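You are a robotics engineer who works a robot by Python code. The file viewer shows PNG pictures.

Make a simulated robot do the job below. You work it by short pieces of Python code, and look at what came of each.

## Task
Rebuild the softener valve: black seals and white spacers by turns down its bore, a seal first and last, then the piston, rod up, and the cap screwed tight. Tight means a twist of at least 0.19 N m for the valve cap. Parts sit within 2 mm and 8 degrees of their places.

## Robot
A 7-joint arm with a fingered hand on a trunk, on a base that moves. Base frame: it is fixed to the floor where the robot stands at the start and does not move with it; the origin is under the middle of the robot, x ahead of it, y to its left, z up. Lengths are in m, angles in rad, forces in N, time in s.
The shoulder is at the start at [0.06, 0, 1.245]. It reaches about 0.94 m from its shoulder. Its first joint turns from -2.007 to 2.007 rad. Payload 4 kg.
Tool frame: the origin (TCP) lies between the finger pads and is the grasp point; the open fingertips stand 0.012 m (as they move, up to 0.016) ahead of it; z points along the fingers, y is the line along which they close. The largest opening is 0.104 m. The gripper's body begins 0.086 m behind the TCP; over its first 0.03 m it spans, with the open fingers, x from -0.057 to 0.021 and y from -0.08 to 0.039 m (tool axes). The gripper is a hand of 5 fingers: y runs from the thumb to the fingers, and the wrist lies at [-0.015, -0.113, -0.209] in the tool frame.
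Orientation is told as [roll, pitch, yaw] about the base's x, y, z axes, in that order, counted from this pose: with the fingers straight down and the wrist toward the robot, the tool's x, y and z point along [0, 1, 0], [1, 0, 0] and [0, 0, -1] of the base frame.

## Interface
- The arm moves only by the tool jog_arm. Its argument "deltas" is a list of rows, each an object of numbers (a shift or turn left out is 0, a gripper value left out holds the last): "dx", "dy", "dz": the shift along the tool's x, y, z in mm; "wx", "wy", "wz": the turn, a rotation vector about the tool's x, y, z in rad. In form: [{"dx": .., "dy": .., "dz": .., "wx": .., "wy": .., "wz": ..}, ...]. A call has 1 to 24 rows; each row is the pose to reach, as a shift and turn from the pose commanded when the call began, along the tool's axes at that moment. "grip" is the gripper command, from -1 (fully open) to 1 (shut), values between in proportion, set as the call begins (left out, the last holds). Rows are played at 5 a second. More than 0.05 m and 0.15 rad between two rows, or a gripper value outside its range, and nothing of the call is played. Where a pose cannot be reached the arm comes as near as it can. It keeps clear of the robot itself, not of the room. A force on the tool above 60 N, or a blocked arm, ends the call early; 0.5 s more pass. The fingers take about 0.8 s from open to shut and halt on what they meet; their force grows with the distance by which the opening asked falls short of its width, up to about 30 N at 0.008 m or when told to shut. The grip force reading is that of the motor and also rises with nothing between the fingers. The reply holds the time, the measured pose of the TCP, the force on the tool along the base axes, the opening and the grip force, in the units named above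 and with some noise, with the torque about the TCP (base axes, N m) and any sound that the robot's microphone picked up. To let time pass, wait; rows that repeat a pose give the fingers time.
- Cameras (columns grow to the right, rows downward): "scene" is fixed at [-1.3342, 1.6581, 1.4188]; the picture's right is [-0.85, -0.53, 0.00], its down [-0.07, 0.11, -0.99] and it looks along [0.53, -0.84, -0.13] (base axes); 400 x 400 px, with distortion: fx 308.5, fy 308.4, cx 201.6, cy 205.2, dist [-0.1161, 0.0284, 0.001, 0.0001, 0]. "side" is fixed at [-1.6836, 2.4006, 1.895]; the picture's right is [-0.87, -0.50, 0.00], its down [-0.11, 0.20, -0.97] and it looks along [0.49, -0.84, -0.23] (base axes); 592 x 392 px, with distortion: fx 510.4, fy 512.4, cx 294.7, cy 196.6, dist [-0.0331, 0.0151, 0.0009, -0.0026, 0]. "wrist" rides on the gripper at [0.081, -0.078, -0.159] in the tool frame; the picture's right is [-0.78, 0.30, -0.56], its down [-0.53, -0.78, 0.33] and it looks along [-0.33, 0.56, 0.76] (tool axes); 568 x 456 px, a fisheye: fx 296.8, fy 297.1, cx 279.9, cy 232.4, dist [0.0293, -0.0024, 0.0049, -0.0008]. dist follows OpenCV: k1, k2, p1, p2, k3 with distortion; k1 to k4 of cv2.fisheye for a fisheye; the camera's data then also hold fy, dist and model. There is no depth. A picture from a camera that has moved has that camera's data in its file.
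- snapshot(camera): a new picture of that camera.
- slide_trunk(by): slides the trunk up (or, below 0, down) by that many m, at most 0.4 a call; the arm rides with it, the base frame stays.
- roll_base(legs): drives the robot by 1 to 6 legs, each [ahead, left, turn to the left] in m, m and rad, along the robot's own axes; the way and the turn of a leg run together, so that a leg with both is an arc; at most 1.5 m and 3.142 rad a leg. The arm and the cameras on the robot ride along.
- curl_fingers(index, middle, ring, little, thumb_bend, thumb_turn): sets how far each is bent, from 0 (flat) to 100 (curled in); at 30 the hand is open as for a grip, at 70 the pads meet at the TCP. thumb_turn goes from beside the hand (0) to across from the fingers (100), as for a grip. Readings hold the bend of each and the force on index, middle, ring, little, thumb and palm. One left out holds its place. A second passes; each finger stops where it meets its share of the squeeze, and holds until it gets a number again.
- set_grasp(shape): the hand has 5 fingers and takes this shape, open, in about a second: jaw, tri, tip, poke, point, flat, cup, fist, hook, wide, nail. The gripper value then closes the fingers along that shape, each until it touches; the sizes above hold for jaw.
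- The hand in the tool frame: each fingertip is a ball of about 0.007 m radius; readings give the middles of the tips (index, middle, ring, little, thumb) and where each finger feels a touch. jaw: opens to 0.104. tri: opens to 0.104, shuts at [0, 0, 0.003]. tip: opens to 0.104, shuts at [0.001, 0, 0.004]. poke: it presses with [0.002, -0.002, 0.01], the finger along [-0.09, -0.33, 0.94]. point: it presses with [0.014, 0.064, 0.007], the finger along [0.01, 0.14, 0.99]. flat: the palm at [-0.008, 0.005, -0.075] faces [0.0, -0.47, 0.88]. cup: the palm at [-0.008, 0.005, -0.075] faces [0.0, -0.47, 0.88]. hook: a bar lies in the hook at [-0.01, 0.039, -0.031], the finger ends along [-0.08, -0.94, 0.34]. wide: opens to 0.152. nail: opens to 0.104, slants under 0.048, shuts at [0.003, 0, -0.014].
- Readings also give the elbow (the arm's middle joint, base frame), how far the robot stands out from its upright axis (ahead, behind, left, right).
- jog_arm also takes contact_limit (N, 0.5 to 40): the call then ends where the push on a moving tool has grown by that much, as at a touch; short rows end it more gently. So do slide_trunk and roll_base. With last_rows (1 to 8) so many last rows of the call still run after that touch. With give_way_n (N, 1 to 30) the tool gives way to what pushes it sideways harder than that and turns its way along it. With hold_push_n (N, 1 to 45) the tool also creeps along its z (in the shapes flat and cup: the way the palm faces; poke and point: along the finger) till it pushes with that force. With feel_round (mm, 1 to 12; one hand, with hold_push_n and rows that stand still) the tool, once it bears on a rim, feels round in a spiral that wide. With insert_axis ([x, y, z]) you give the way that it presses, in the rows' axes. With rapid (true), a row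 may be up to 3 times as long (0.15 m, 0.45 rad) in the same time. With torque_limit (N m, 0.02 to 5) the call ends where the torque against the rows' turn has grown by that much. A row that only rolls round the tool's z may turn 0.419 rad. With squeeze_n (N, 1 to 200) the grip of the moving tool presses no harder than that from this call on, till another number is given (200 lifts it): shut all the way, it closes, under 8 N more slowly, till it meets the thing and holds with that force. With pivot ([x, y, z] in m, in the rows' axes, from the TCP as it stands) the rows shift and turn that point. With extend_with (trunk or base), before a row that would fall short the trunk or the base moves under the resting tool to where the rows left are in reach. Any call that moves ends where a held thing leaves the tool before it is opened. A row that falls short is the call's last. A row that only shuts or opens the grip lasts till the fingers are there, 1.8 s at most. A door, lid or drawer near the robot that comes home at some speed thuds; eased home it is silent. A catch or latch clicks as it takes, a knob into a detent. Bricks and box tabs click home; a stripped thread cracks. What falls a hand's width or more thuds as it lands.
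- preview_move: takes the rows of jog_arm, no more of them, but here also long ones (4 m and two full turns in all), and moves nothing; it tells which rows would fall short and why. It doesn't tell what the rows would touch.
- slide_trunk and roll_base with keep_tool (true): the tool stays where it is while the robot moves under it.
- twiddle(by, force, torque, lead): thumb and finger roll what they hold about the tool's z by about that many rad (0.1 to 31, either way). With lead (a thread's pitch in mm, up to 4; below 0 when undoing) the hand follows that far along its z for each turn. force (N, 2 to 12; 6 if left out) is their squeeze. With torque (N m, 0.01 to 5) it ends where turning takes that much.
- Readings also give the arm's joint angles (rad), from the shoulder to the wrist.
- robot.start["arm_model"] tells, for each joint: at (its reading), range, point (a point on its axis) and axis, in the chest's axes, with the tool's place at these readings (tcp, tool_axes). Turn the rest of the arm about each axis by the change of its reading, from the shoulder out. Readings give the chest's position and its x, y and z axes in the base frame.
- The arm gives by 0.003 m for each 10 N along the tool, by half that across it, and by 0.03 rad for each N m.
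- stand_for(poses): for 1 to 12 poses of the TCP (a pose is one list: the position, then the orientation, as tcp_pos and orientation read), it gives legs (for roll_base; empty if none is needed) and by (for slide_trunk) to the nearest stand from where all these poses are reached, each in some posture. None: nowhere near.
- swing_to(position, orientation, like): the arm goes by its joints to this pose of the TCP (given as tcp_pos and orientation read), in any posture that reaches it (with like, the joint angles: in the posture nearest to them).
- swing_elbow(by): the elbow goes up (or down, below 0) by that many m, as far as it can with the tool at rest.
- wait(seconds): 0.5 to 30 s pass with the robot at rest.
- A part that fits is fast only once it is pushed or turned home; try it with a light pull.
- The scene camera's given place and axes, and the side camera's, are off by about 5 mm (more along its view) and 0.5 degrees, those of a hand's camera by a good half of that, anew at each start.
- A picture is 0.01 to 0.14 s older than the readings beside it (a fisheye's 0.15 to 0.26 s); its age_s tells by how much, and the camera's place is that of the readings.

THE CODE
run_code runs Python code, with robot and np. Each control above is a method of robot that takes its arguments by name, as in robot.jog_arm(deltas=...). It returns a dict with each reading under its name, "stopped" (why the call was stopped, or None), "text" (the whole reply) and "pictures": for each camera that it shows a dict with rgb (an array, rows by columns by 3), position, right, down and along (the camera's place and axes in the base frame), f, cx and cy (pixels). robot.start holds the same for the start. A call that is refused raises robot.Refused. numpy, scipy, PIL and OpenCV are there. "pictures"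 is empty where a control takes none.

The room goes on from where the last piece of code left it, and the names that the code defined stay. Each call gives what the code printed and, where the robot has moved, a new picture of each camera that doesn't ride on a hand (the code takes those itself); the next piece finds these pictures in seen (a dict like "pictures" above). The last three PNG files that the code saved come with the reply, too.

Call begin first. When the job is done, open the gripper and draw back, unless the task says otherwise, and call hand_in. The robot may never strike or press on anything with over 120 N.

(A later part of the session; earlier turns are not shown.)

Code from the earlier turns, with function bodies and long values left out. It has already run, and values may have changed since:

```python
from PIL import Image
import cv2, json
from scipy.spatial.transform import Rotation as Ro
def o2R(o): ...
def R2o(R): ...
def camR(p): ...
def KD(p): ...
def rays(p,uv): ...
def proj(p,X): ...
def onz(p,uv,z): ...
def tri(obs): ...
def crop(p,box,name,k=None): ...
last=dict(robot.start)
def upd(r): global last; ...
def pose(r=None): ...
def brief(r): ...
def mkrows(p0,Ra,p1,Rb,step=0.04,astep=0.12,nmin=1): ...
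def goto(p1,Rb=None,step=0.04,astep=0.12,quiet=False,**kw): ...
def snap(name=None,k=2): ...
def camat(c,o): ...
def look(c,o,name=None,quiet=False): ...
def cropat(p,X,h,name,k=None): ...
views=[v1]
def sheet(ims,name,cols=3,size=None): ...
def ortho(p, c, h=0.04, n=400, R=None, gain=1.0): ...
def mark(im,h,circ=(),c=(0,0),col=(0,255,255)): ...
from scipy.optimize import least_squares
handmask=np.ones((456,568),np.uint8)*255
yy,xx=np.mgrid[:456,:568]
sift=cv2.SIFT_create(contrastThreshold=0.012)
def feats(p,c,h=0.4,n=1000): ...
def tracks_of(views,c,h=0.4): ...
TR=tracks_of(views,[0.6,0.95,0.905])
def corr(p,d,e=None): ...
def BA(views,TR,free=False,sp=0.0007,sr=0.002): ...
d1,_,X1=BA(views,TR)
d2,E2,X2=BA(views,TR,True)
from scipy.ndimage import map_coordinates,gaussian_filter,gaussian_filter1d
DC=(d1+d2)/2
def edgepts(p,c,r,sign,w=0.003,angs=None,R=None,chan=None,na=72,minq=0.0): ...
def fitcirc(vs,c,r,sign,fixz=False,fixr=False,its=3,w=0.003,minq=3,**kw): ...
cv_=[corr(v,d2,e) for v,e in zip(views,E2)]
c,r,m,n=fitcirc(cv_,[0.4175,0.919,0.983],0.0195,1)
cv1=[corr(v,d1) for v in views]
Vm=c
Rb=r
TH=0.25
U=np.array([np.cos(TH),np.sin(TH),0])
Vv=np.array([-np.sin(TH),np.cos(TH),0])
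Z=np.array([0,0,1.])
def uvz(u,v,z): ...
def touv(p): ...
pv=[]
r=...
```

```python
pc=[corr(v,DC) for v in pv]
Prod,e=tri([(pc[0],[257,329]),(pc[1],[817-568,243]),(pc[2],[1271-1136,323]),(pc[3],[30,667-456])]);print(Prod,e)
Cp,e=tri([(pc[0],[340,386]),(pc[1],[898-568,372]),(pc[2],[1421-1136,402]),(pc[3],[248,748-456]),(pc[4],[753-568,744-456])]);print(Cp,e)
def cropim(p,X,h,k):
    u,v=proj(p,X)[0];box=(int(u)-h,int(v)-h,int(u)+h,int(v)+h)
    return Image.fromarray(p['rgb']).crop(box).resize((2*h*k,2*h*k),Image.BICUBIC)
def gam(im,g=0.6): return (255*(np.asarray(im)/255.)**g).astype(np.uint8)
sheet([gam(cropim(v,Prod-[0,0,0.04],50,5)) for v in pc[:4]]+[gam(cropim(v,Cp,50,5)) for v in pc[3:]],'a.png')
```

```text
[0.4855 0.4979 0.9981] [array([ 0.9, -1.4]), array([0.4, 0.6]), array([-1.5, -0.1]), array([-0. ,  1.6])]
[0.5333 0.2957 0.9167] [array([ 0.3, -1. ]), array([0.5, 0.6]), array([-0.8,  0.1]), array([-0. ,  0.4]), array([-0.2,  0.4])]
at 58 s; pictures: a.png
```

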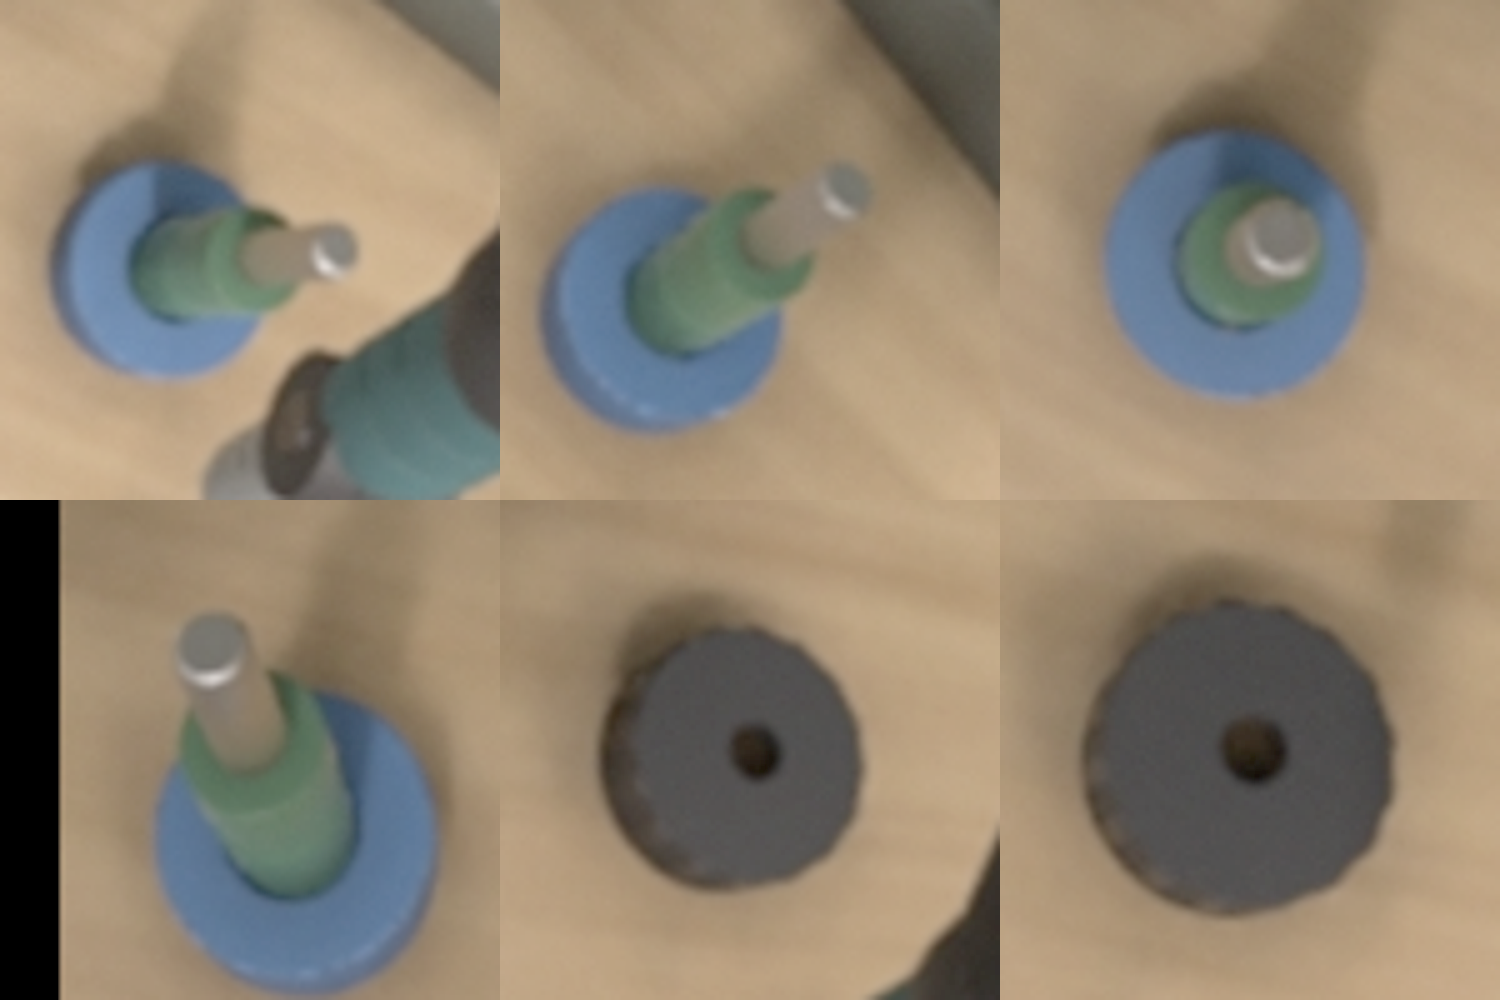

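```python
def base(): return np.array(last['robot x, y, heading'])
def drive_to(u,v,th=TH,**kw):
    b=base();d=uvz(u,v,0)[:2]-b[:2];c,s=np.cos(b[2]),np.sin(b[2])
    dth=th-b[2]
    # arc: approximate with mean heading
    cm,sm=np.cos(b[2]+dth/2),np.sin(b[2]+dth/2)
    r=upd(robot.roll_base(legs=[[float(cm*d[0]+sm*d[1]),float(-sm*d[0]+cm*d[1]),float(dth)]],**kw));brief(r);print('   base',touv(base()[:2]),base()[2]);return r
print(touv(base()[:2]))
goto(uvz(0.58,0.3,1.15),[0,0,0.1])
goto(uvz(0.56,0.53,1.15),[0,0,0.25])
drive_to(0.14,-0.36)
upd(robot.wait(seconds=0.6));m0=snap('w.png')
```

```text
[0.1009 0.5316 0.    ]
t 59.5 p [0.4877, 0.4348, 1.1519] o [-0.003, 0.0, 0.099] F [0.5, -0.1, 0.5] M [-0.05, 0.0, -0.01] w 0.1037 gf 0.0 ff [0.0, 0.0, 0.1, 0.0, 0.0, 0.1]  
   | joints allow a turn about the tool's z of: [3.665, -3.142]
t 61.4 p [0.4174, 0.6534, 1.1505] o [-0.006, 0.002, 0.25] F [0.5, 0.1, -0.2] M [0.0, 0.0, 0.02] w 0.1037 gf 0.1 ff [0.0, 0.0, 0.0, 0.1, 0.0, 0.1]  
   | joints allow a turn about the tool's z of: [0.0, 0.0]
t 66.1 p [0.6766, -0.166, 1.15] o [-0.004, 0.002, 0.279] F [0.1, 0.5, -0.2] M [-0.03, 0.04, 0.01] w 0.1037 gf 0.0 ff [0.0, 0.0, 0.0, 0.0, 0.0, 0.1]  
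   base [ 0.1511 -0.3385  0.    ] 0.272
at 67 s; pictures: scene, side, w.png
```

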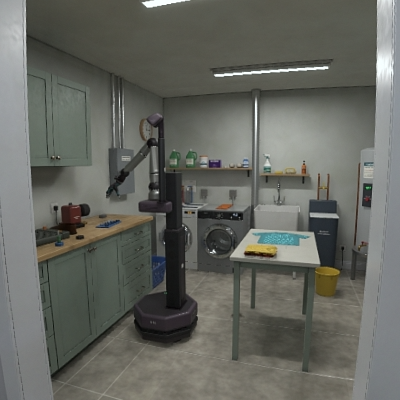

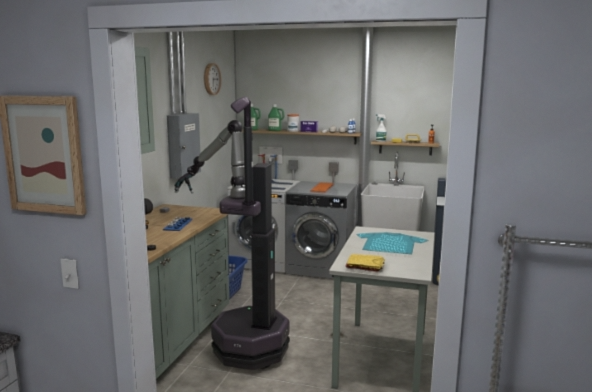

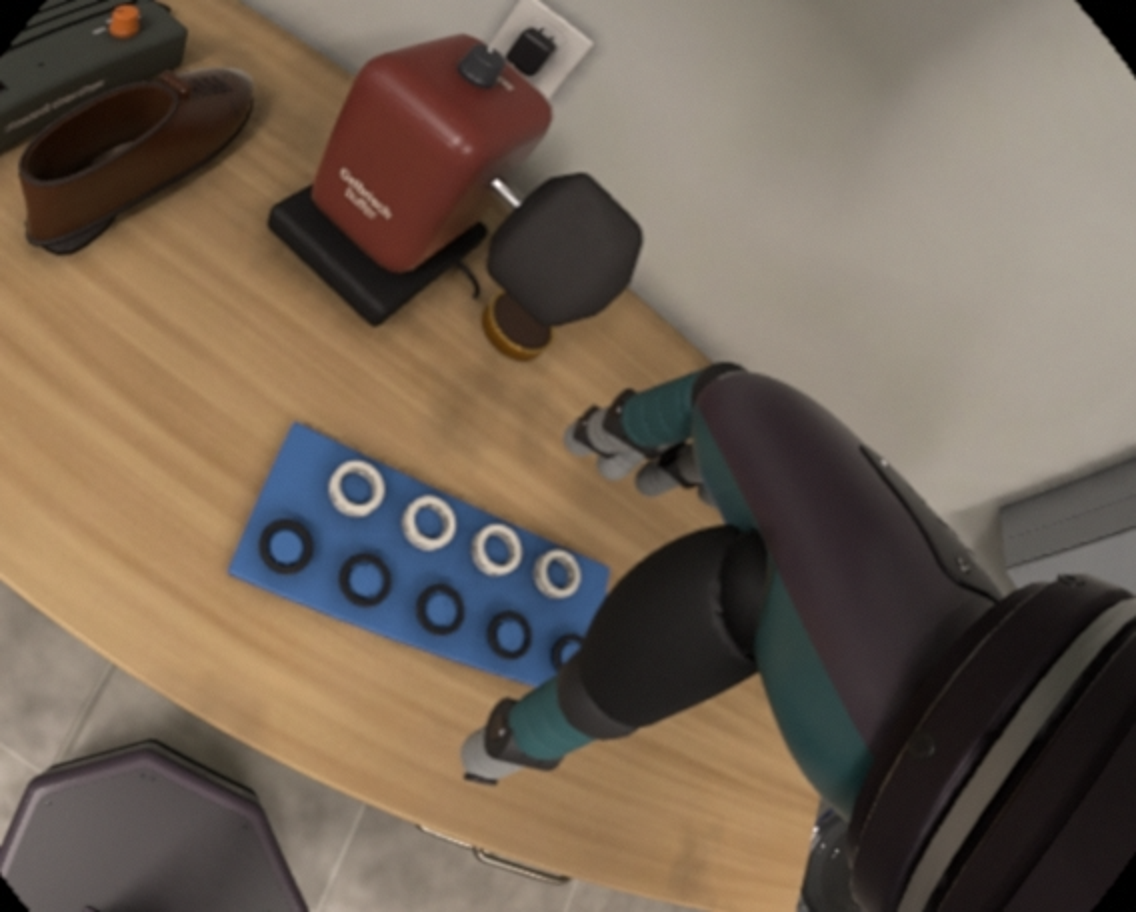

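```python
r=upd(robot.slide_trunk(by=-0.10,keep_tool=True));brief(r);print(r['joint angles'],r['elbow'],r['chest position'])
mc=corr(m0,DC)
print(onz(mc,np.array([[286,546],[365,579],[440,609],[509,634],[357,488],[429,522],[497,549],[557,573]])/2,0.908))
mv=[]
for tp,o in [([0.72,-0.16,0.99],[0,0,0.42]),([0.80,-0.20,0.97],[0,0,0.42]),([0.64,-0.20,0.96],[0,0,0.42]),([0.76,-0.30,0.98],[0,0,0.8]),([0.74,-0.24,0.98],[0,0,-0.1])]:
    r=goto(tp,o);upd(robot.wait(seconds=0.6));mv.append(snap());print('   ',last['joint angles'],last['elbow'])
sheet([v['rgb'] for v in mv],'a.png')
```

```text
t 68.7 p [0.6765, -0.168, 1.1513] o [-0.004, 0.002, 0.279] F [0.4, 0.1, 0.2] M [0.01, 0.01, 0.0] w 0.1037 gf 0.0 ff [0.1, 0.0, 0.0, 0.0, 0.0, 0.1]  
[0.648, -0.105, 0.55, 2.058, 0.208, 0.538, -0.234] [0.2513, -0.2593, 1.4961] [0.2285, -0.2891, 1.1469]
[[ 0.6884 -0.0873  0.908 ]
 [ 0.7125 -0.1413  0.908 ]
 [ 0.7361 -0.1957  0.908 ]
 [ 0.7601 -0.2496  0.908 ]
 [ 0.7565 -0.092   0.908 ]
 [ 0.7796 -0.147   0.908 ]
 [ 0.8053 -0.2004  0.908 ]
 [ 0.8295 -0.2524  0.908 ]]
t 70.2 p [0.7199, -0.1588, 0.9907] o [0.0, -0.003, 0.417] F [0.5, -0.8, 0.3] M [0.0, 0.03, -0.02] w 0.1037 gf 0.2 ff [0.0, 0.1, 0.0, 0.0, 0.0, 0.1]  
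   | joints allow a turn about the tool's z of: [0.0, -3.491]
    [0.508, 0.398, 0.456, 2.114, -0.038, 0.037, -0.246] [0.4191, -0.3065, 1.4717]
t 72.1 p [0.8002, -0.1991, 0.969] o [0.0, 0.002, 0.428] F [-0.2, 0.6, 0.1] M [-0.01, 0.02, 0.0] w 0.1037 gf 0.1 ff [0.0, 0.0, 0.1, 0.1, 0.0, 0.1]  
   | joints allow a turn about the tool's z of: [3.665, -3.142]
    [0.635, 0.625, 0.499, 1.862, -0.115, 0.12, -0.353] [0.4752, -0.3472, 1.4313]
t 74.3 p [0.6374, -0.1972, 0.9609] o [-0.003, 0.001, 0.419] F [-0.1, 0.9, -0.3] M [-0.02, -0.03, 0.0] w 0.1037 gf 0.1 ff [0.1, 0.0, 0.0, 0.0, 0.0, 0.1]  
   | joints allow a turn about the tool's z of: [0.349, -3.84]
    [0.857, 0.349, 0.709, 2.393, -0.068, -0.126, -0.325] [0.3858, -0.3389, 1.476]
t 77.0 p [0.7632, -0.3006, 0.9804] o [0.004, 0.0, 0.799] F [0.0, 0.0, 0.1] M [0.02, -0.01, 0.01] w 0.1037 gf 0.0 ff [0.0, 0.0, 0.0, 0.0, 0.0, 0.1]  
   | joints allow a turn about the tool's z of: [4.363, -2.793]
    [1.349, 0.89, 1.108, 1.822, -0.421, 0.503, -0.771] [0.4114, -0.5132, 1.3642]
t 79.9 p [0.7383, -0.2418, 0.9787] o [-0.004, -0.003, -0.1] F [0.2, 0.2, 0.2] M [-0.02, 0.0, 0.01] w 0.1037 gf 0.0 ff [0.1, 0.0, 0.0, 0.0, 0.0, 0.0]  
   | joints allow a turn about the tool's z of: [3.491, 0.0]
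    [-0.113, 0.398, -0.34, 2.126, 0.037, 0.0, 0.178] [0.4122, -0.2216, 1.4664]
at 81 s; pictures: scene, side, a.png
```

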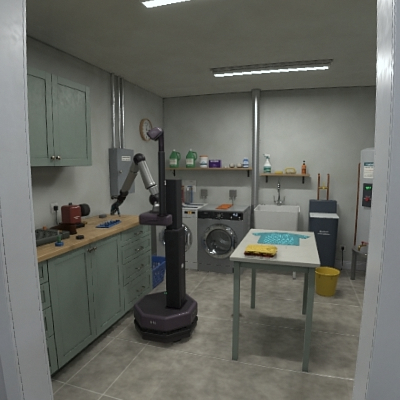

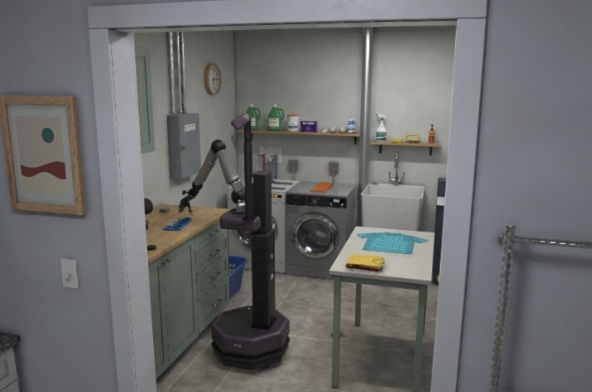

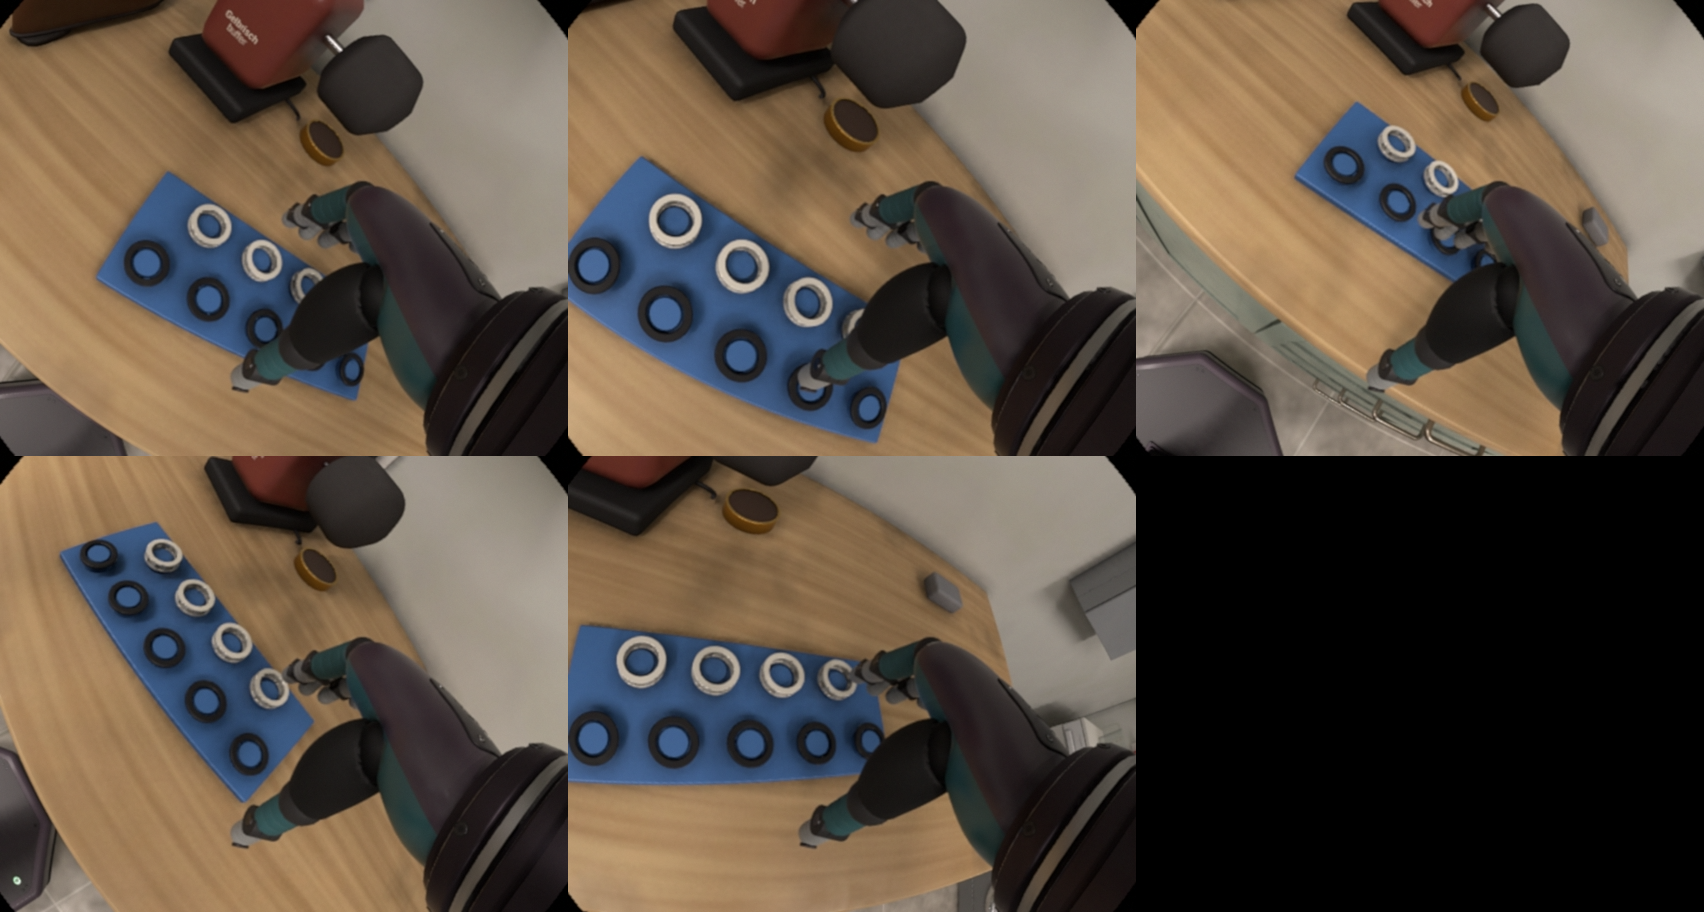

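```python
mcv=[corr(v,DC) for v in mv]
S2=np.array([0.7125,-0.1413,0.908]);W1=np.array([0.7565,-0.092,0.912])
sheet([gam(cropim(v,S2,40,5),0.55) for v in mcv[:4]]+[gam(cropim(v,W1,40,5),0.9) for v in mcv[:4]]+[gam(cropim(mcv[4],[0.785,-0.304,0.908],40,5),0.55),gam(cropim(mcv[1],[0.785,-0.304,0.908],40,5),0.55),gam(cropim(mcv[3],[0.6884,-0.0873,0.908],40,5),0.55),gam(cropim(mcv[2],[0.6884,-0.0873,0.908],40,5),0.55)],'a.png',cols=4)
```

```text
at 81 s; pictures: a.png
```

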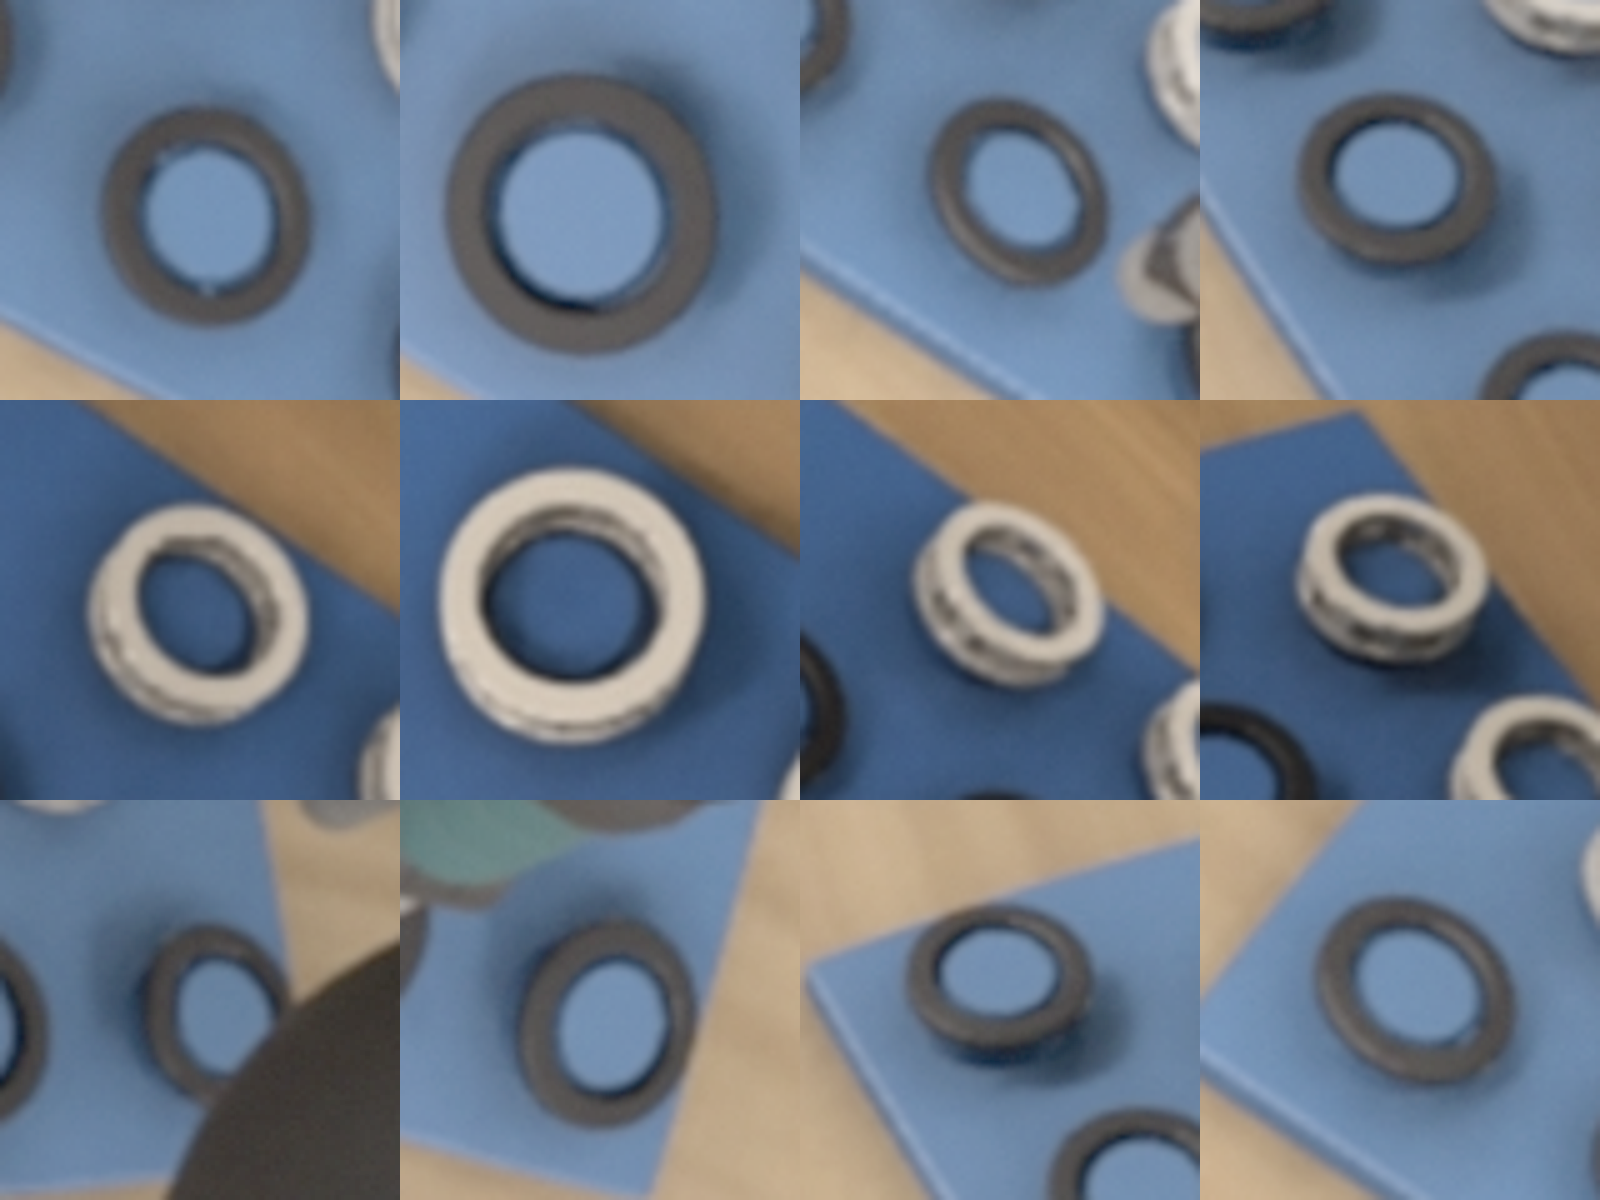

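```python
allm=mcv+[mc]
blue=[0,0.3,0.7]
for c0,vs in [([0.6884,-0.0873,0.912],[0,2,3,4,5]),([0.7125,-0.1413,0.912],[0,1,2,3,4,5]),([0.7361,-0.1957,0.912],[1,3,4,5])]:
    best=None
    # init by blue peg centre
    vv=[allm[i] for i in vs]
    for z0 in (0.908,0.914,0.92):
        c1=onz(mc,proj(mc,[c0[0],c0[1],0.908]),z0)[0]
        f=fitcirc(vv,c1,0.0105,-1,chan=blue,w=0.003,its=4)
        if best is None or f[2]<best[2]:best=f
    print('peg',best)
    print(' outer',fitcirc(vv,best[0],0.018,1,chan=blue,w=0.003,its=3))
    print(' outer1',fitcirc([allm[1] if 1 in vs else allm[4]],best[0]-[0,0,0.002],0.018,1,chan=blue,w=0.003,its=3,fixz=True))
for c0,vs in [([0.7565,-0.092,0.912],[0,1,2,3,4,5]),([0.7796,-0.147,0.912],[0,1,3,4,5])]:
    best=None;vv=[allm[i] for i in vs]
    for z0 in (0.912,0.918,0.924):
        c1=onz(mc,proj(mc,[c0[0],c0[1],0.908]),z0)[0]
        f=fitcirc(vv,c1,0.012,1,w=0.002,its=4)
        if best is None or f[2]<best[2]:best=f
    print('sp inner top',best)
    print(' outer',fitcirc(vv,best[0],0.018,-1,w=0.002,its=3))
print(tri([(mcv[0],[168,171.5]),(mcv[1],[642-568,156.5]),(mcv[2],[1356-1136,101.5]),(mcv[3],[156,522-456]),(mcv[4],[581-568,625-456])]))
```

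```text
peg (array([ 0.6852, -0.0889,  0.9189]), np.float64(0.010667136162168656), np.float64(0.3827909313524778), 360)
 outer (array([ 0.6856, -0.0888,  0.9177]), np.float64(0.018850813804015886), np.float64(0.4503284830183994), 336)
 outer1 (array([ 0.6856, -0.0886,  0.9169]), np.float64(0.018823122097543676), np.float64(0.0864727161884217), 71)
peg (array([ 0.7086, -0.1417,  0.9189]), np.float64(0.010740446476895463), np.float64(0.3789143541571196), 426)
 outer (array([ 0.7092, -0.1414,  0.9174]), np.float64(0.019045462984430373), np.float64(0.48164740551865337), 424)
 outer1 (array([ 0.7089, -0.141 ,  0.9169]), np.float64(0.01879084188447153), np.float64(0.0648449270064036), 71)
peg (array([ 0.732 , -0.1947,  0.9189]), np.float64(0.010743762008731375), np.float64(0.33515303694195336), 288)
 outer (array([ 0.7325, -0.1945,  0.9172]), np.float64(0.018921745950785506), np.float64(0.3422013042518879), 288)
 outer1 (array([ 0.7324, -0.1946,  0.9169]), np.float64(0.01881623282429813), np.float64(0.07916957393767389), 72)
sp inner top (array([ 0.7502, -0.0928,  0.9256]), np.float64(0.013129804744948875), np.float64(0.4279781705633316), 429)
 outer (array([ 0.7497, -0.0931,  0.926 ]), np.float64(0.018913674776522216), np.float64(0.4109948143716409), 400)
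sp inner top (array([ 0.7724, -0.1464,  0.9254]), np.float64(0.013303205693252777), np.float64(0.378599887083636), 353)
 outer (array([ 0.7722, -0.1469,  0.9259]), np.float64(0.018763347931120663), np.float64(0.4313327785262604), 321)
(array([ 0.7566, -0.0261,  0.906 ]), [array([ 0.2, -1.1]), array([-0.2,  0.6]), array([0.4, 0.4]), array([-0.2,  0.3]), array([-0.4, -0.1])])
at 81 s; pictures: none, as the robot has not moved
```

```python
goto([0.70,-0.20,1.05],[0,0,0.42])
def grip(g,n=1,**kw):
    r=upd(robot.jog_arm(deltas=[{}]*n,grip=g,**kw));return r
ims=[];SH={}
for sh in('tri','tip','nail'):
    r=upd(robot.set_grasp(shape=sh))
    for g in(0.0,0.15,0.28,0.6):
        r=grip(g,2);print(sh,g,r['width'],r['bend'],(np.array(r['fingertips'])*1000).round(1).tolist())
        upd(robot.wait(seconds=0.5));p=snap();SH[sh,g]=(p,r)
        if g in(0.0,0.28):ims.append(gam(Image.fromarray(p['rgb']).crop((200,180,400,380)).resize((600,600),Image.BICUBIC),0.7))
sheet([ims[i] for i in(0,2,4,1,3,5)],'a.png')
```

```text
t 82.9 p [0.699, -0.1994, 1.0494] o [0.002, 0.002, 0.423] F [-0.3, 0.2, 0.0] M [-0.02, -0.04, 0.0] w 0.1037 gf 0.2 ff [0.0, 0.0, 0.0, 0.0, 0.0, 0.0]  
   | joints allow a turn about the tool's z of: [0.175, -3.491]
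tri 0.0 0.0511 [50.0, 50.0, 95.0, 96.0, 50.0, 100.0] [[8.2, 33.7, 3.7], [-9.0, 33.0, 3.8], [-24.8, -6.8, -54.8], [-35.6, -7.7, -61.2], [0.4, -33.1, 2.9]]
tri 0.15 0.0413 [53.0, 53.0, 95.0, 96.0, 54.0, 100.0] [[8.1, 29.3, 3.9], [-9.2, 29.1, 4.0], [-24.8, -6.8, -54.8], [-35.7, -8.0, -62.8], [0.4, -30.6, 2.4]]
tri 0.28 0.0364 [55.0, 56.0, 95.0, 96.0, 56.0, 100.0] [[8.2, 25.4, 4.1], [-8.9, 25.9, 4.5], [-24.8, -6.8, -54.8], [-35.7, -8.0, -62.8], [-0.5, -26.8, 2.6]]
tri 0.6 0.0188 [62.0, 62.0, 95.0, 96.0, 63.0, 100.0] [[8.4, 16.2, 4.7], [-9.3, 16.9, 4.3], [-24.5, -7.3, -54.8], [-36.5, -8.1, -62.6], [-0.1, -19.2, 3.9]]
tip 0.0 0.0506 [50.0, 93.0, 95.0, 96.0, 51.0, 100.0] [[-0.8, 32.5, 4.4], [-9.0, -2.6, -47.1], [-24.5, -7.3, -54.8], [-36.1, -7.6, -62.1], [-0.3, -33.5, 2.5]]
tip 0.15 0.0446 [53.0, 93.0, 95.0, 96.0, 52.0, 100.0] [[0.2, 28.5, 3.4], [-9.3, -4.0, -46.9], [-24.5, -7.3, -54.8], [-37.1, -8.1, -60.3], [-0.1, -30.2, 2.9]]
tip 0.28 0.0358 [56.0, 93.0, 95.0, 96.0, 56.0, 100.0] [[0.3, 24.4, 4.0], [-9.3, -4.0, -46.9], [-24.5, -7.3, -54.8], [-35.8, -7.8, -61.5], [0.3, -25.9, 2.4]]
tip 0.6 0.0176 [62.0, 93.0, 95.0, 96.0, 64.0, 100.0] [[-0.2, 15.7, 3.9], [-9.3, -4.0, -46.9], [-24.8, -7.4, -56.0], [-35.8, -7.8, -61.5], [-0.1, -18.1, 3.1]]
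nail 0.0 0.0527 [57.0, 93.0, 95.0, 96.0, 38.0, 100.0] [[1.4, 31.3, -11.8], [-8.9, -4.0, -47.1], [-25.0, -7.2, -54.6], [-35.7, -7.7, -61.8], [-0.4, -31.9, -12.0]]
nail 0.15 0.0437 [62.0, 93.0, 95.0, 96.0, 40.0, 100.0] [[1.3, 29.1, -13.7], [-8.9, -4.0, -47.1], [-25.0, -7.2, -54.6], [-36.0, -8.3, -62.2], [0.0, -29.9, -15.1]]
nail 0.28 0.0373 [66.0, 93.0, 95.0, 96.0, 46.0, 100.0] [[0.1, 26.3, -13.6], [-8.9, -4.0, -47.1], [-24.8, -7.6, -55.9], [-36.7, -8.2, -61.8], [1.7, -26.1, -15.5]]
nail 0.6 0.0211 [72.0, 93.0, 95.0, 96.0, 50.0, 100.0] [[2.8, 16.8, -14.6], [-8.9, -4.0, -47.1], [-24.8, -7.6, -55.9], [-36.1, -7.7, -62.0], [1.8, -17.8, -16.1]]
at 107 s; pictures: scene, side, a.png
```

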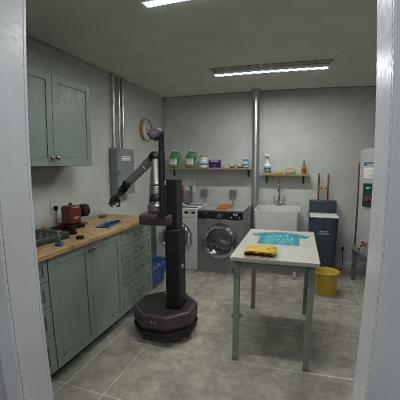

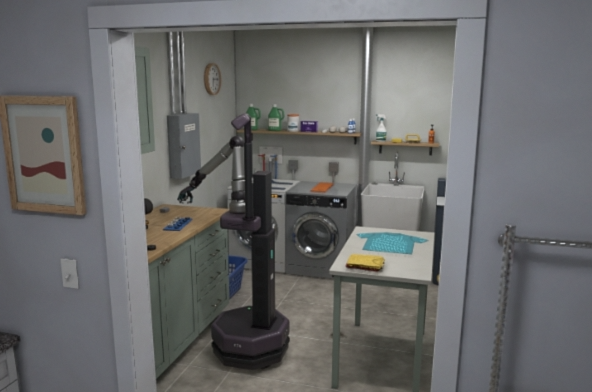

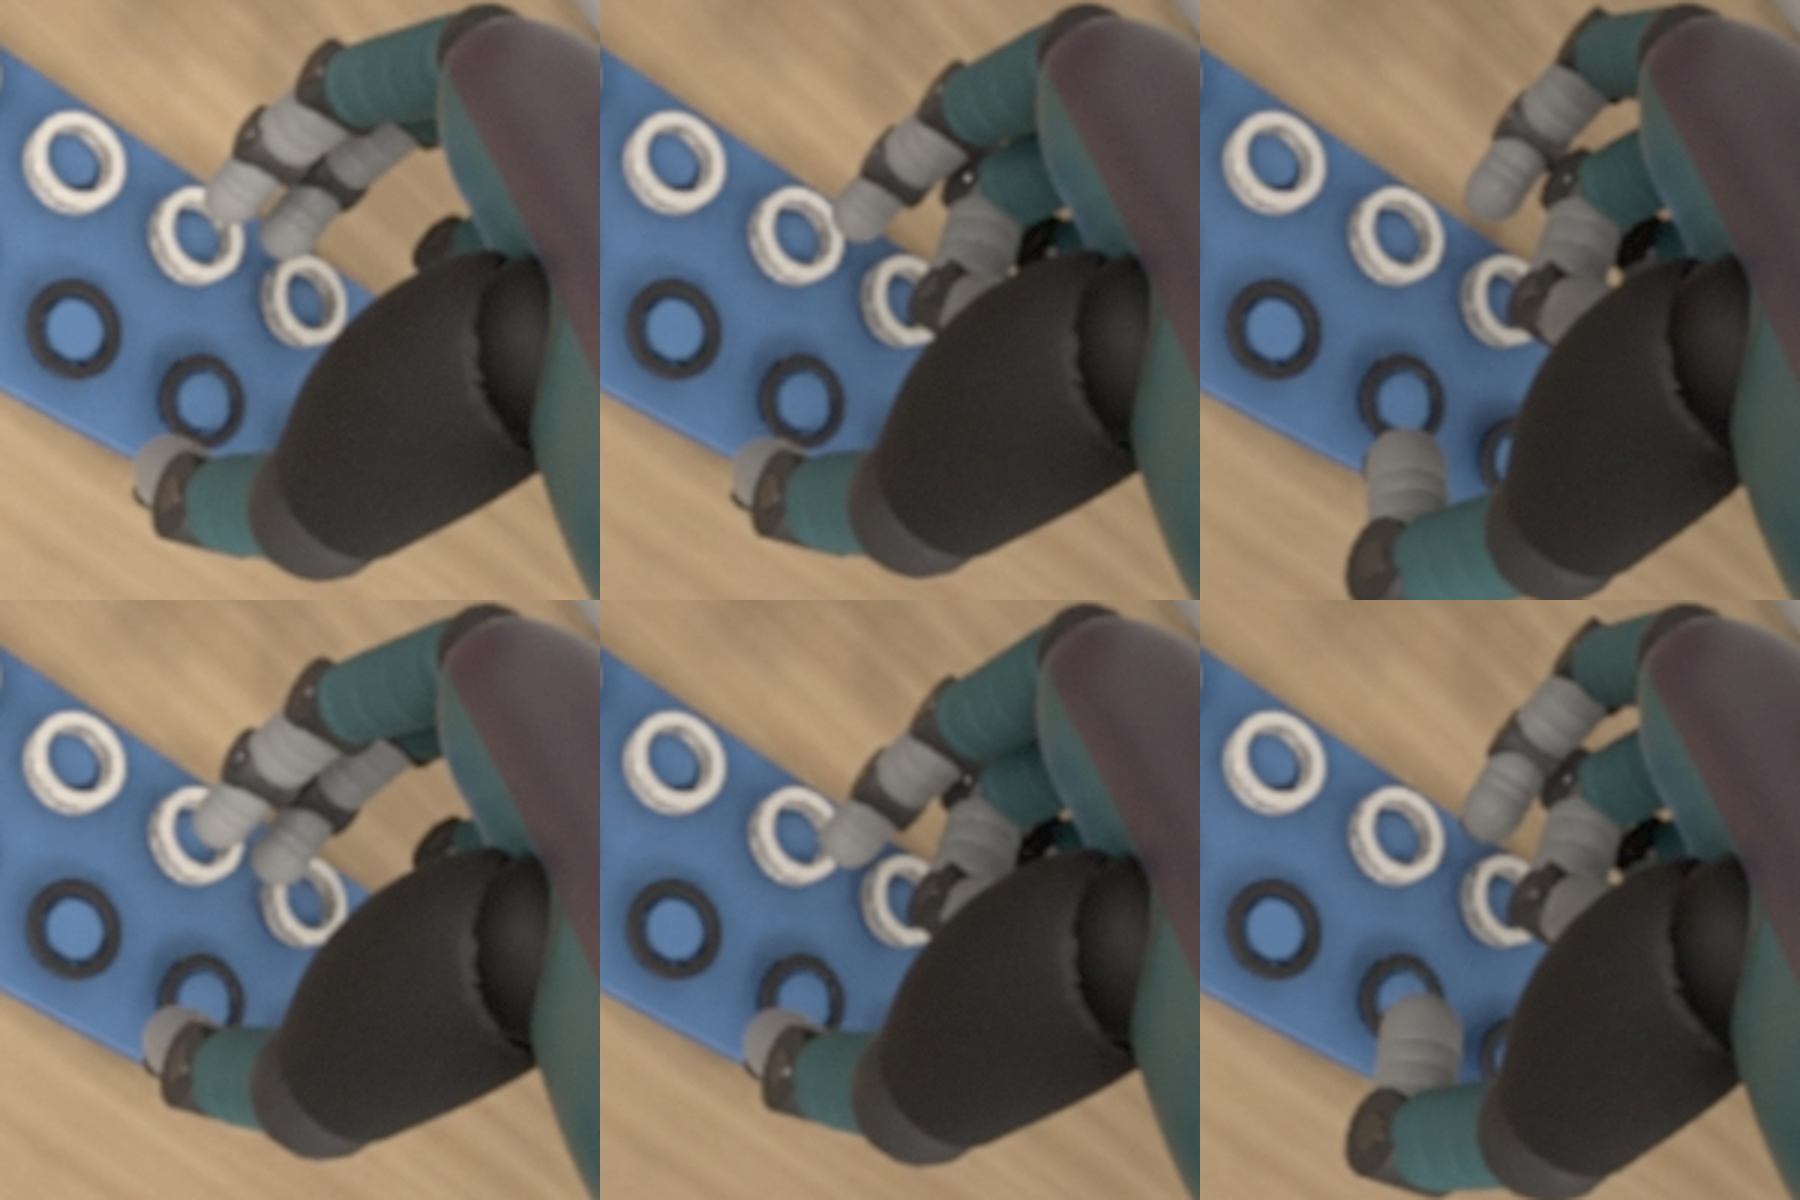

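```python
upd(robot.set_grasp(shape='tri'))
r=upd(robot.slide_trunk(by=-0.14,keep_tool=True));brief(r);print(r['joint angles'],r['elbow'],r['chest position'])
mv2=[]
for tp,o in [([0.70,-0.24,1.03],[0,0,0.42]),([0.80,-0.26,1.02],[0,0,0.42]),([0.79,-0.29,0.97],[0,0,0.42]),([0.69,-0.29,0.98],[0,0,0.42]),([0.68,-0.12,0.97],[0,0,0.42]),([0.74,-0.26,1.0],[0,0,1.1]),([0.76,-0.24,1.0],[0,0,-0.4]),([0.72,-0.22,1.0],[0.35,0,0.42]),([0.74,-0.24,1.0],[-0.3,0.3,0.42]),([0.72,-0.22,1.0],[0,-0.35,0.42]),([0.78,-0.26,1.02],[0.3,0.35,0.42]),([0.72,-0.20,0.99],[0,0,0.42])]:
    r=goto(tp,o,quiet=True);upd(robot.wait(seconds=0.8));mv2.append(snap());print(last['tcp_pos'],last['orientation'],last['joint angles'])
sheet([v['rgb'] for v in mv2],'a.png',cols=4,size=(426,342))
```

```text
t 110.9 p [0.6982, -0.1996, 1.0521] o [0.0, 0.0, 0.423] F [-1.1, 0.5, -0.4] M [0.02, -0.01, -0.03] w 0.0983 gf 0.0 ff [0.0, 0.0, 0.1, 0.0, 0.0, 0.0]  
[1.332, -0.126, 1.016, 1.904, 0.541, 0.77, -0.73] [0.2658, -0.2319, 1.3517] [0.2272, -0.2882, 1.0054]
[0.7014, -0.2398, 1.0285] [0.0, 0.0, 0.423] [1.34, -0.056, 0.949, 1.944, 0.55, 0.726, -0.852]
[0.8005, -0.2618, 1.0199] [0.001, -0.004, 0.413] [1.072, 0.347, 0.857, 1.655, 0.03, 0.66, -0.483]
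[0.7905, -0.2902, 0.9709] [0.0, 0.005, 0.424] [1.138, 0.407, 0.857, 1.745, 0.042, 0.56, -0.592]
[0.6882, -0.2897, 0.9792] [-0.004, 0.0, 0.423] [1.684, 0.047, 1.194, 2.047, 0.588, 0.623, -1.059]
[0.6789, -0.1195, 0.969] [0.002, -0.001, 0.413] [1.7, -0.141, 1.655, 2.08, 0.543, 0.452, -0.56]
[0.6936, -0.1567, 0.9762] [0.0, -0.003, 0.592] [1.962, -0.309, 1.632, 2.025, 1.026, 0.759, -1.22]
[0.73, -0.2011, 0.9915] [-0.004, -0.005, 0.044] [1.962, -0.318, 1.649, 1.967, 0.6, 0.546, -0.398]
[0.7291, -0.203, 0.9935] [0.016, -0.004, 0.052] [1.96, -0.309, 1.632, 1.969, 0.632, 0.562, -0.436]
[0.7275, -0.2038, 0.9931] [0.003, 0.003, 0.066] [1.957, -0.307, 1.628, 1.965, 0.621, 0.569, -0.445]
[0.7206, -0.2213, 1.0019] [0.002, -0.355, 0.421] [1.363, -0.052, 0.942, 2.196, 1.497, 0.501, -1.782]
[0.7804, -0.2609, 1.0187] [0.303, 0.348, 0.423] [0.855, 0.522, 0.654, 1.344, 0.051, 1.187, -0.316]
[0.7161, -0.201, 0.9887] [-0.003, 0.006, 0.417] [1.002, 0.08, 0.806, 1.974, 0.311, 0.525, -0.586]
at 136 s; pictures: scene, side, a.png
```

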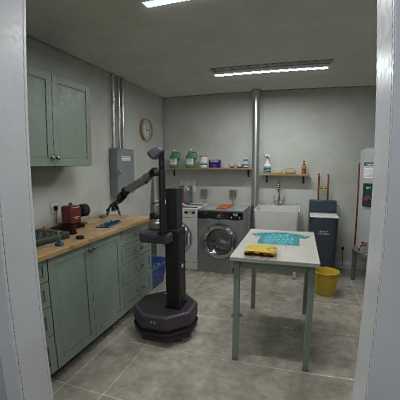

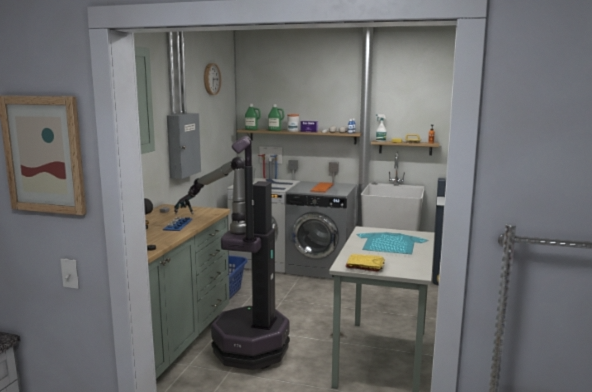

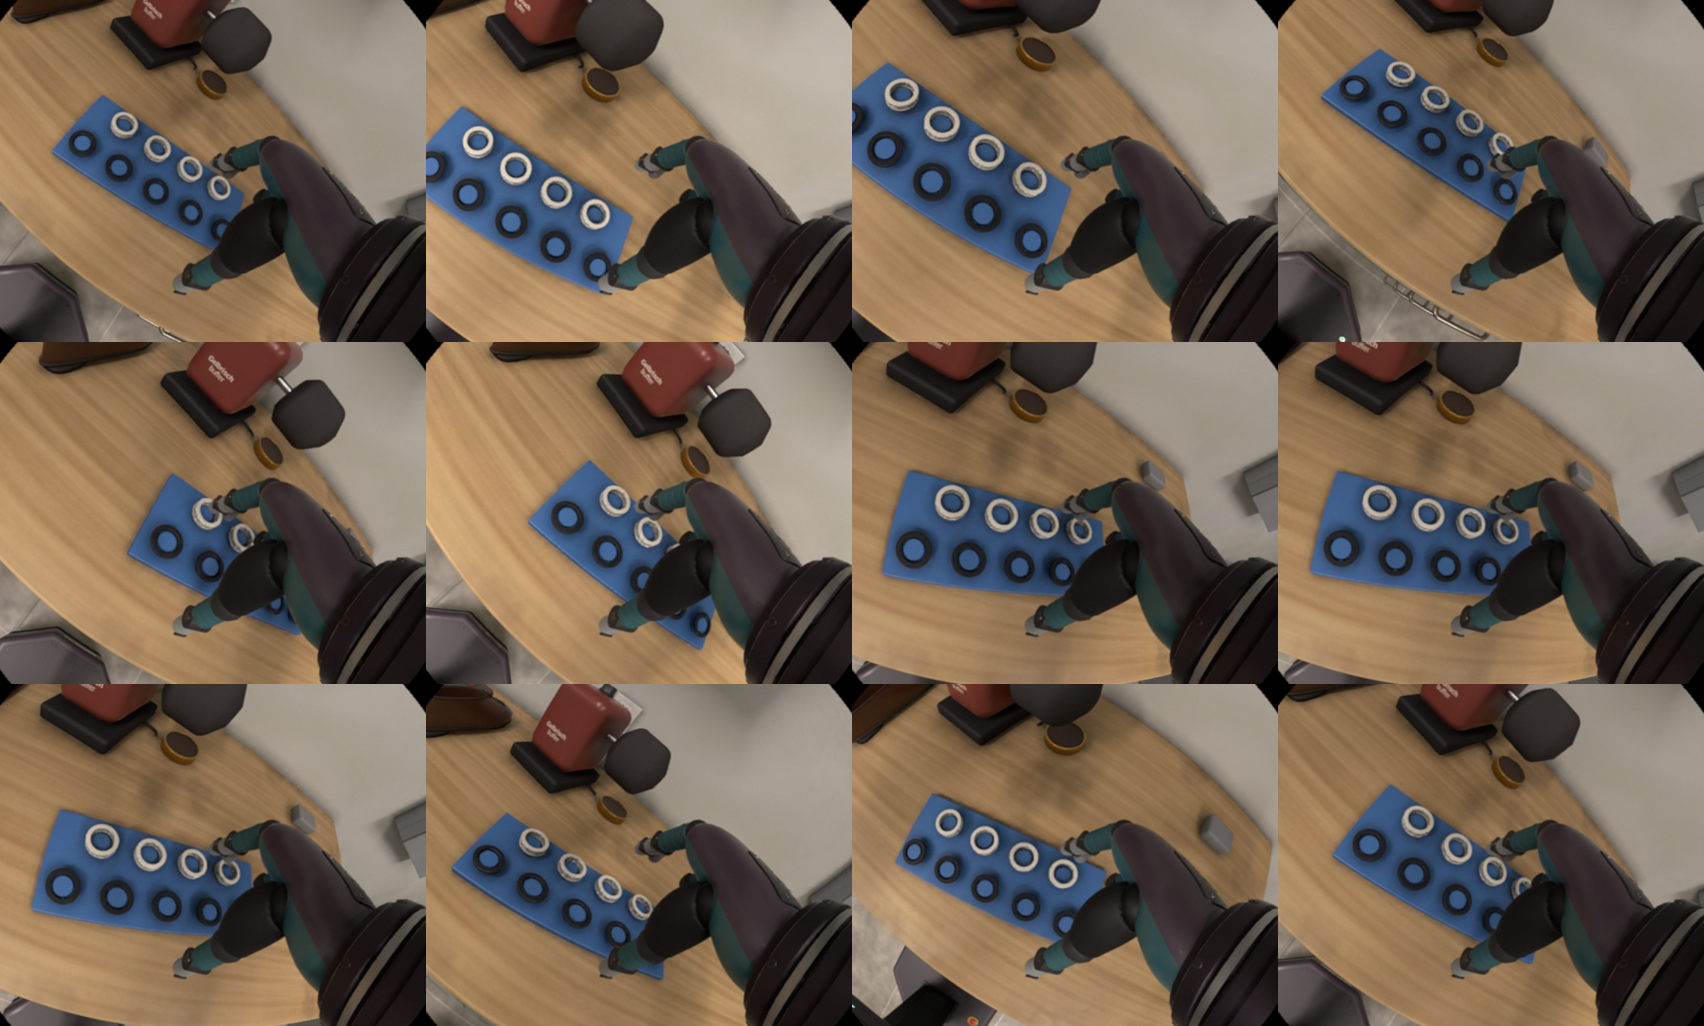

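```python
MV=mv+mv2+[m0]
seal0=np.array([[0.6852,-0.0889,0.9189],[0.7086,-0.1417,0.9189],[0.732,-0.1947,0.9189],[0.7555,-0.2477,0.9189],[0.779,-0.3007,0.9189]])
sp0=np.array([[0.750,-0.093,0.9257],[0.7723,-0.1467,0.9257],[0.797,-0.199,0.9257],[0.821,-0.2505,0.9257]])
def visible(p,c,r,mask=None):
    mask=handmask if mask is None else mask
    a=np.arange(16)*np.pi/8;uv=proj(p,np.array(c)+r*np.c_[np.cos(a),np.sin(a),0*a])
    if (uv<4).any() or (uv[:,0]>563).any() or (uv[:,1]>451).any():return False
    return (mask[uv[:,1].astype(int),uv[:,0].astype(int)]>0).all()
TRm=[];rad=[]
for c0,r0,sg,ch in [(c,0.0107,-1,blue) for c in seal0]+[(c,0.0132,1,None) for c in sp0]:
    t=[];rr=[]
    for i,v in enumerate(MV):
        q=corr(v,DC)
        if not visible(q,c0,0.016):continue
        c,r,m,n=fitcirc([q],c0,r0,sg,fixz=True,chan=ch,w=0.0025,its=3)
        if m<0.2 and abs(r-r0)<0.0008: t.append((i,proj(q,c)[0]));rr.append(r)
    TRm.append(t);print(len(t),np.round(np.array(rr)*1000,2))
dm1,_,Xm1=BA(MV,TRm);print(Xm1)
dm2,Em2,Xm2=BA(MV,TRm,True);print(Xm2);print(Em2)
```

```text
14 [10.6  10.7  10.65 10.68 10.66 10.71 10.65 10.6  10.58 10.61 10.75 10.62 10.66 10.78]
15 [10.68 10.58 10.68 10.61 10.73 10.68 10.63 10.72 10.68 10.66 10.62 10.7  10.73 10.66 10.65]
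14 [10.64 10.68 10.69 10.8  10.71 10.6  10.73 10.73 10.77 10.76 10.81 10.7  10.77 11.36]
8 [10.7  10.76 10.78 10.7  10.6  10.79 10.68 11.23]
4 [10.72 10.78 10.68 10.87]
17 [13.26 13.34 13.05 13.12 13.3  13.23 13.28 13.2  13.12 13.18 13.24 13.24 13.32 13.21 13.29 13.29 13.11]
15 [13.26 13.36 13.11 13.38 13.17 13.31 13.26 13.2  13.31 13.32 13.34 13.3  13.26 13.2  13.  ]
13 [13.36 13.25 13.34 13.23 13.34 13.26 13.12 13.26 13.32 13.32 13.2  12.98 12.99]
3 [13.27 13.26 12.98]
med res px 0.2560163882767341 init 0.40310292794757174 d [ 0.0006 -0.0032 -0.0006 -0.0012  0.0012 -0.0043] sd [0.0004 0.0004 0.0004 0.001  0.001  0.0009]
[[ 0.6843 -0.0894  0.92  ]
 [ 0.7079 -0.1425  0.9209]
 [ 0.7315 -0.1953  0.9217]
 [ 0.7553 -0.2481  0.9221]
 [ 0.7791 -0.3011  0.9231]
 [ 0.749  -0.0933  0.9274]
 [ 0.7716 -0.1469  0.9281]
 [ 0.7965 -0.1982  0.9289]
 [ 0.8207 -0.249   0.9292]]
med res px 0.04060302272873173 init 0.40310292794757174 d [ 0.0002 -0.0008  0.0002  0.0045 -0.0006 -0.0003] sd [0.0013 0.0012 0.0014 0.0031 0.0031 0.0032]
[[ 0.6837 -0.0894  0.9198]
 [ 0.7073 -0.1423  0.9202]
 [ 0.731  -0.1953  0.9206]
 [ 0.7547 -0.2482  0.9208]
 [ 0.7785 -0.3011  0.9211]
 [ 0.7484 -0.0934  0.9271]
 [ 0.771  -0.1469  0.9274]
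 [ 0.7959 -0.1982  0.9279]
 [ 0.8203 -0.2489  0.9275]]
[[ 0.0001  0.0004 -0.      0.0007 -0.0002  0.0006]
 [ 0.     -0.0003 -0.0003 -0.0004  0.0001 -0.0002]
 [-0.0002 -0.0007 -0.0003 -0.0011  0.0006 -0.0005]
 [-0.0002  0.      0.0004  0.0005  0.0004  0.0002]
 [ 0.0001 -0.0001  0.     -0.0003 -0.0002  0.0001]
 [-0.0002 -0.0003  0.     -0.0005  0.0005 -0.0005]
 [ 0.0008 -0.0004 -0.0004 -0.0007 -0.0009 -0.0001]
 [-0.0011  0.0004  0.0008  0.002   0.0006 -0.0006]
 [-0.0001  0.0001  0.0003  0.0006  0.0001 -0.0005]
 [ 0.0003  0.0001  0.0001  0.0001 -0.0005  0.0001]
 [ 0.0002  0.0005  0.0001  0.0004 -0.0006  0.0015]
 [-0.0001 -0.0002  0.     -0.0003  0.0001 -0.0007]
 [-0.      0.0006  0.0001  0.001  -0.0001  0.0002]
 [ 0.      0.0005 -0.0004  0.0007  0.0002  0.0008]
 [ 0.0001  0.0003 -0.      0.0001 -0.      0.0014]
 [ 0.0001 -0.0003 -0.0002 -0.0012 -0.0004 -0.    ]
 [ 0.0002  0.      0.     -0.0001 -0.0004  0.0003]
 [-0.0002 -0.0005 -0.0001 -0.0016  0.0006 -0.0007]]
at 136 s; pictures: none, as the robot has not moved
```

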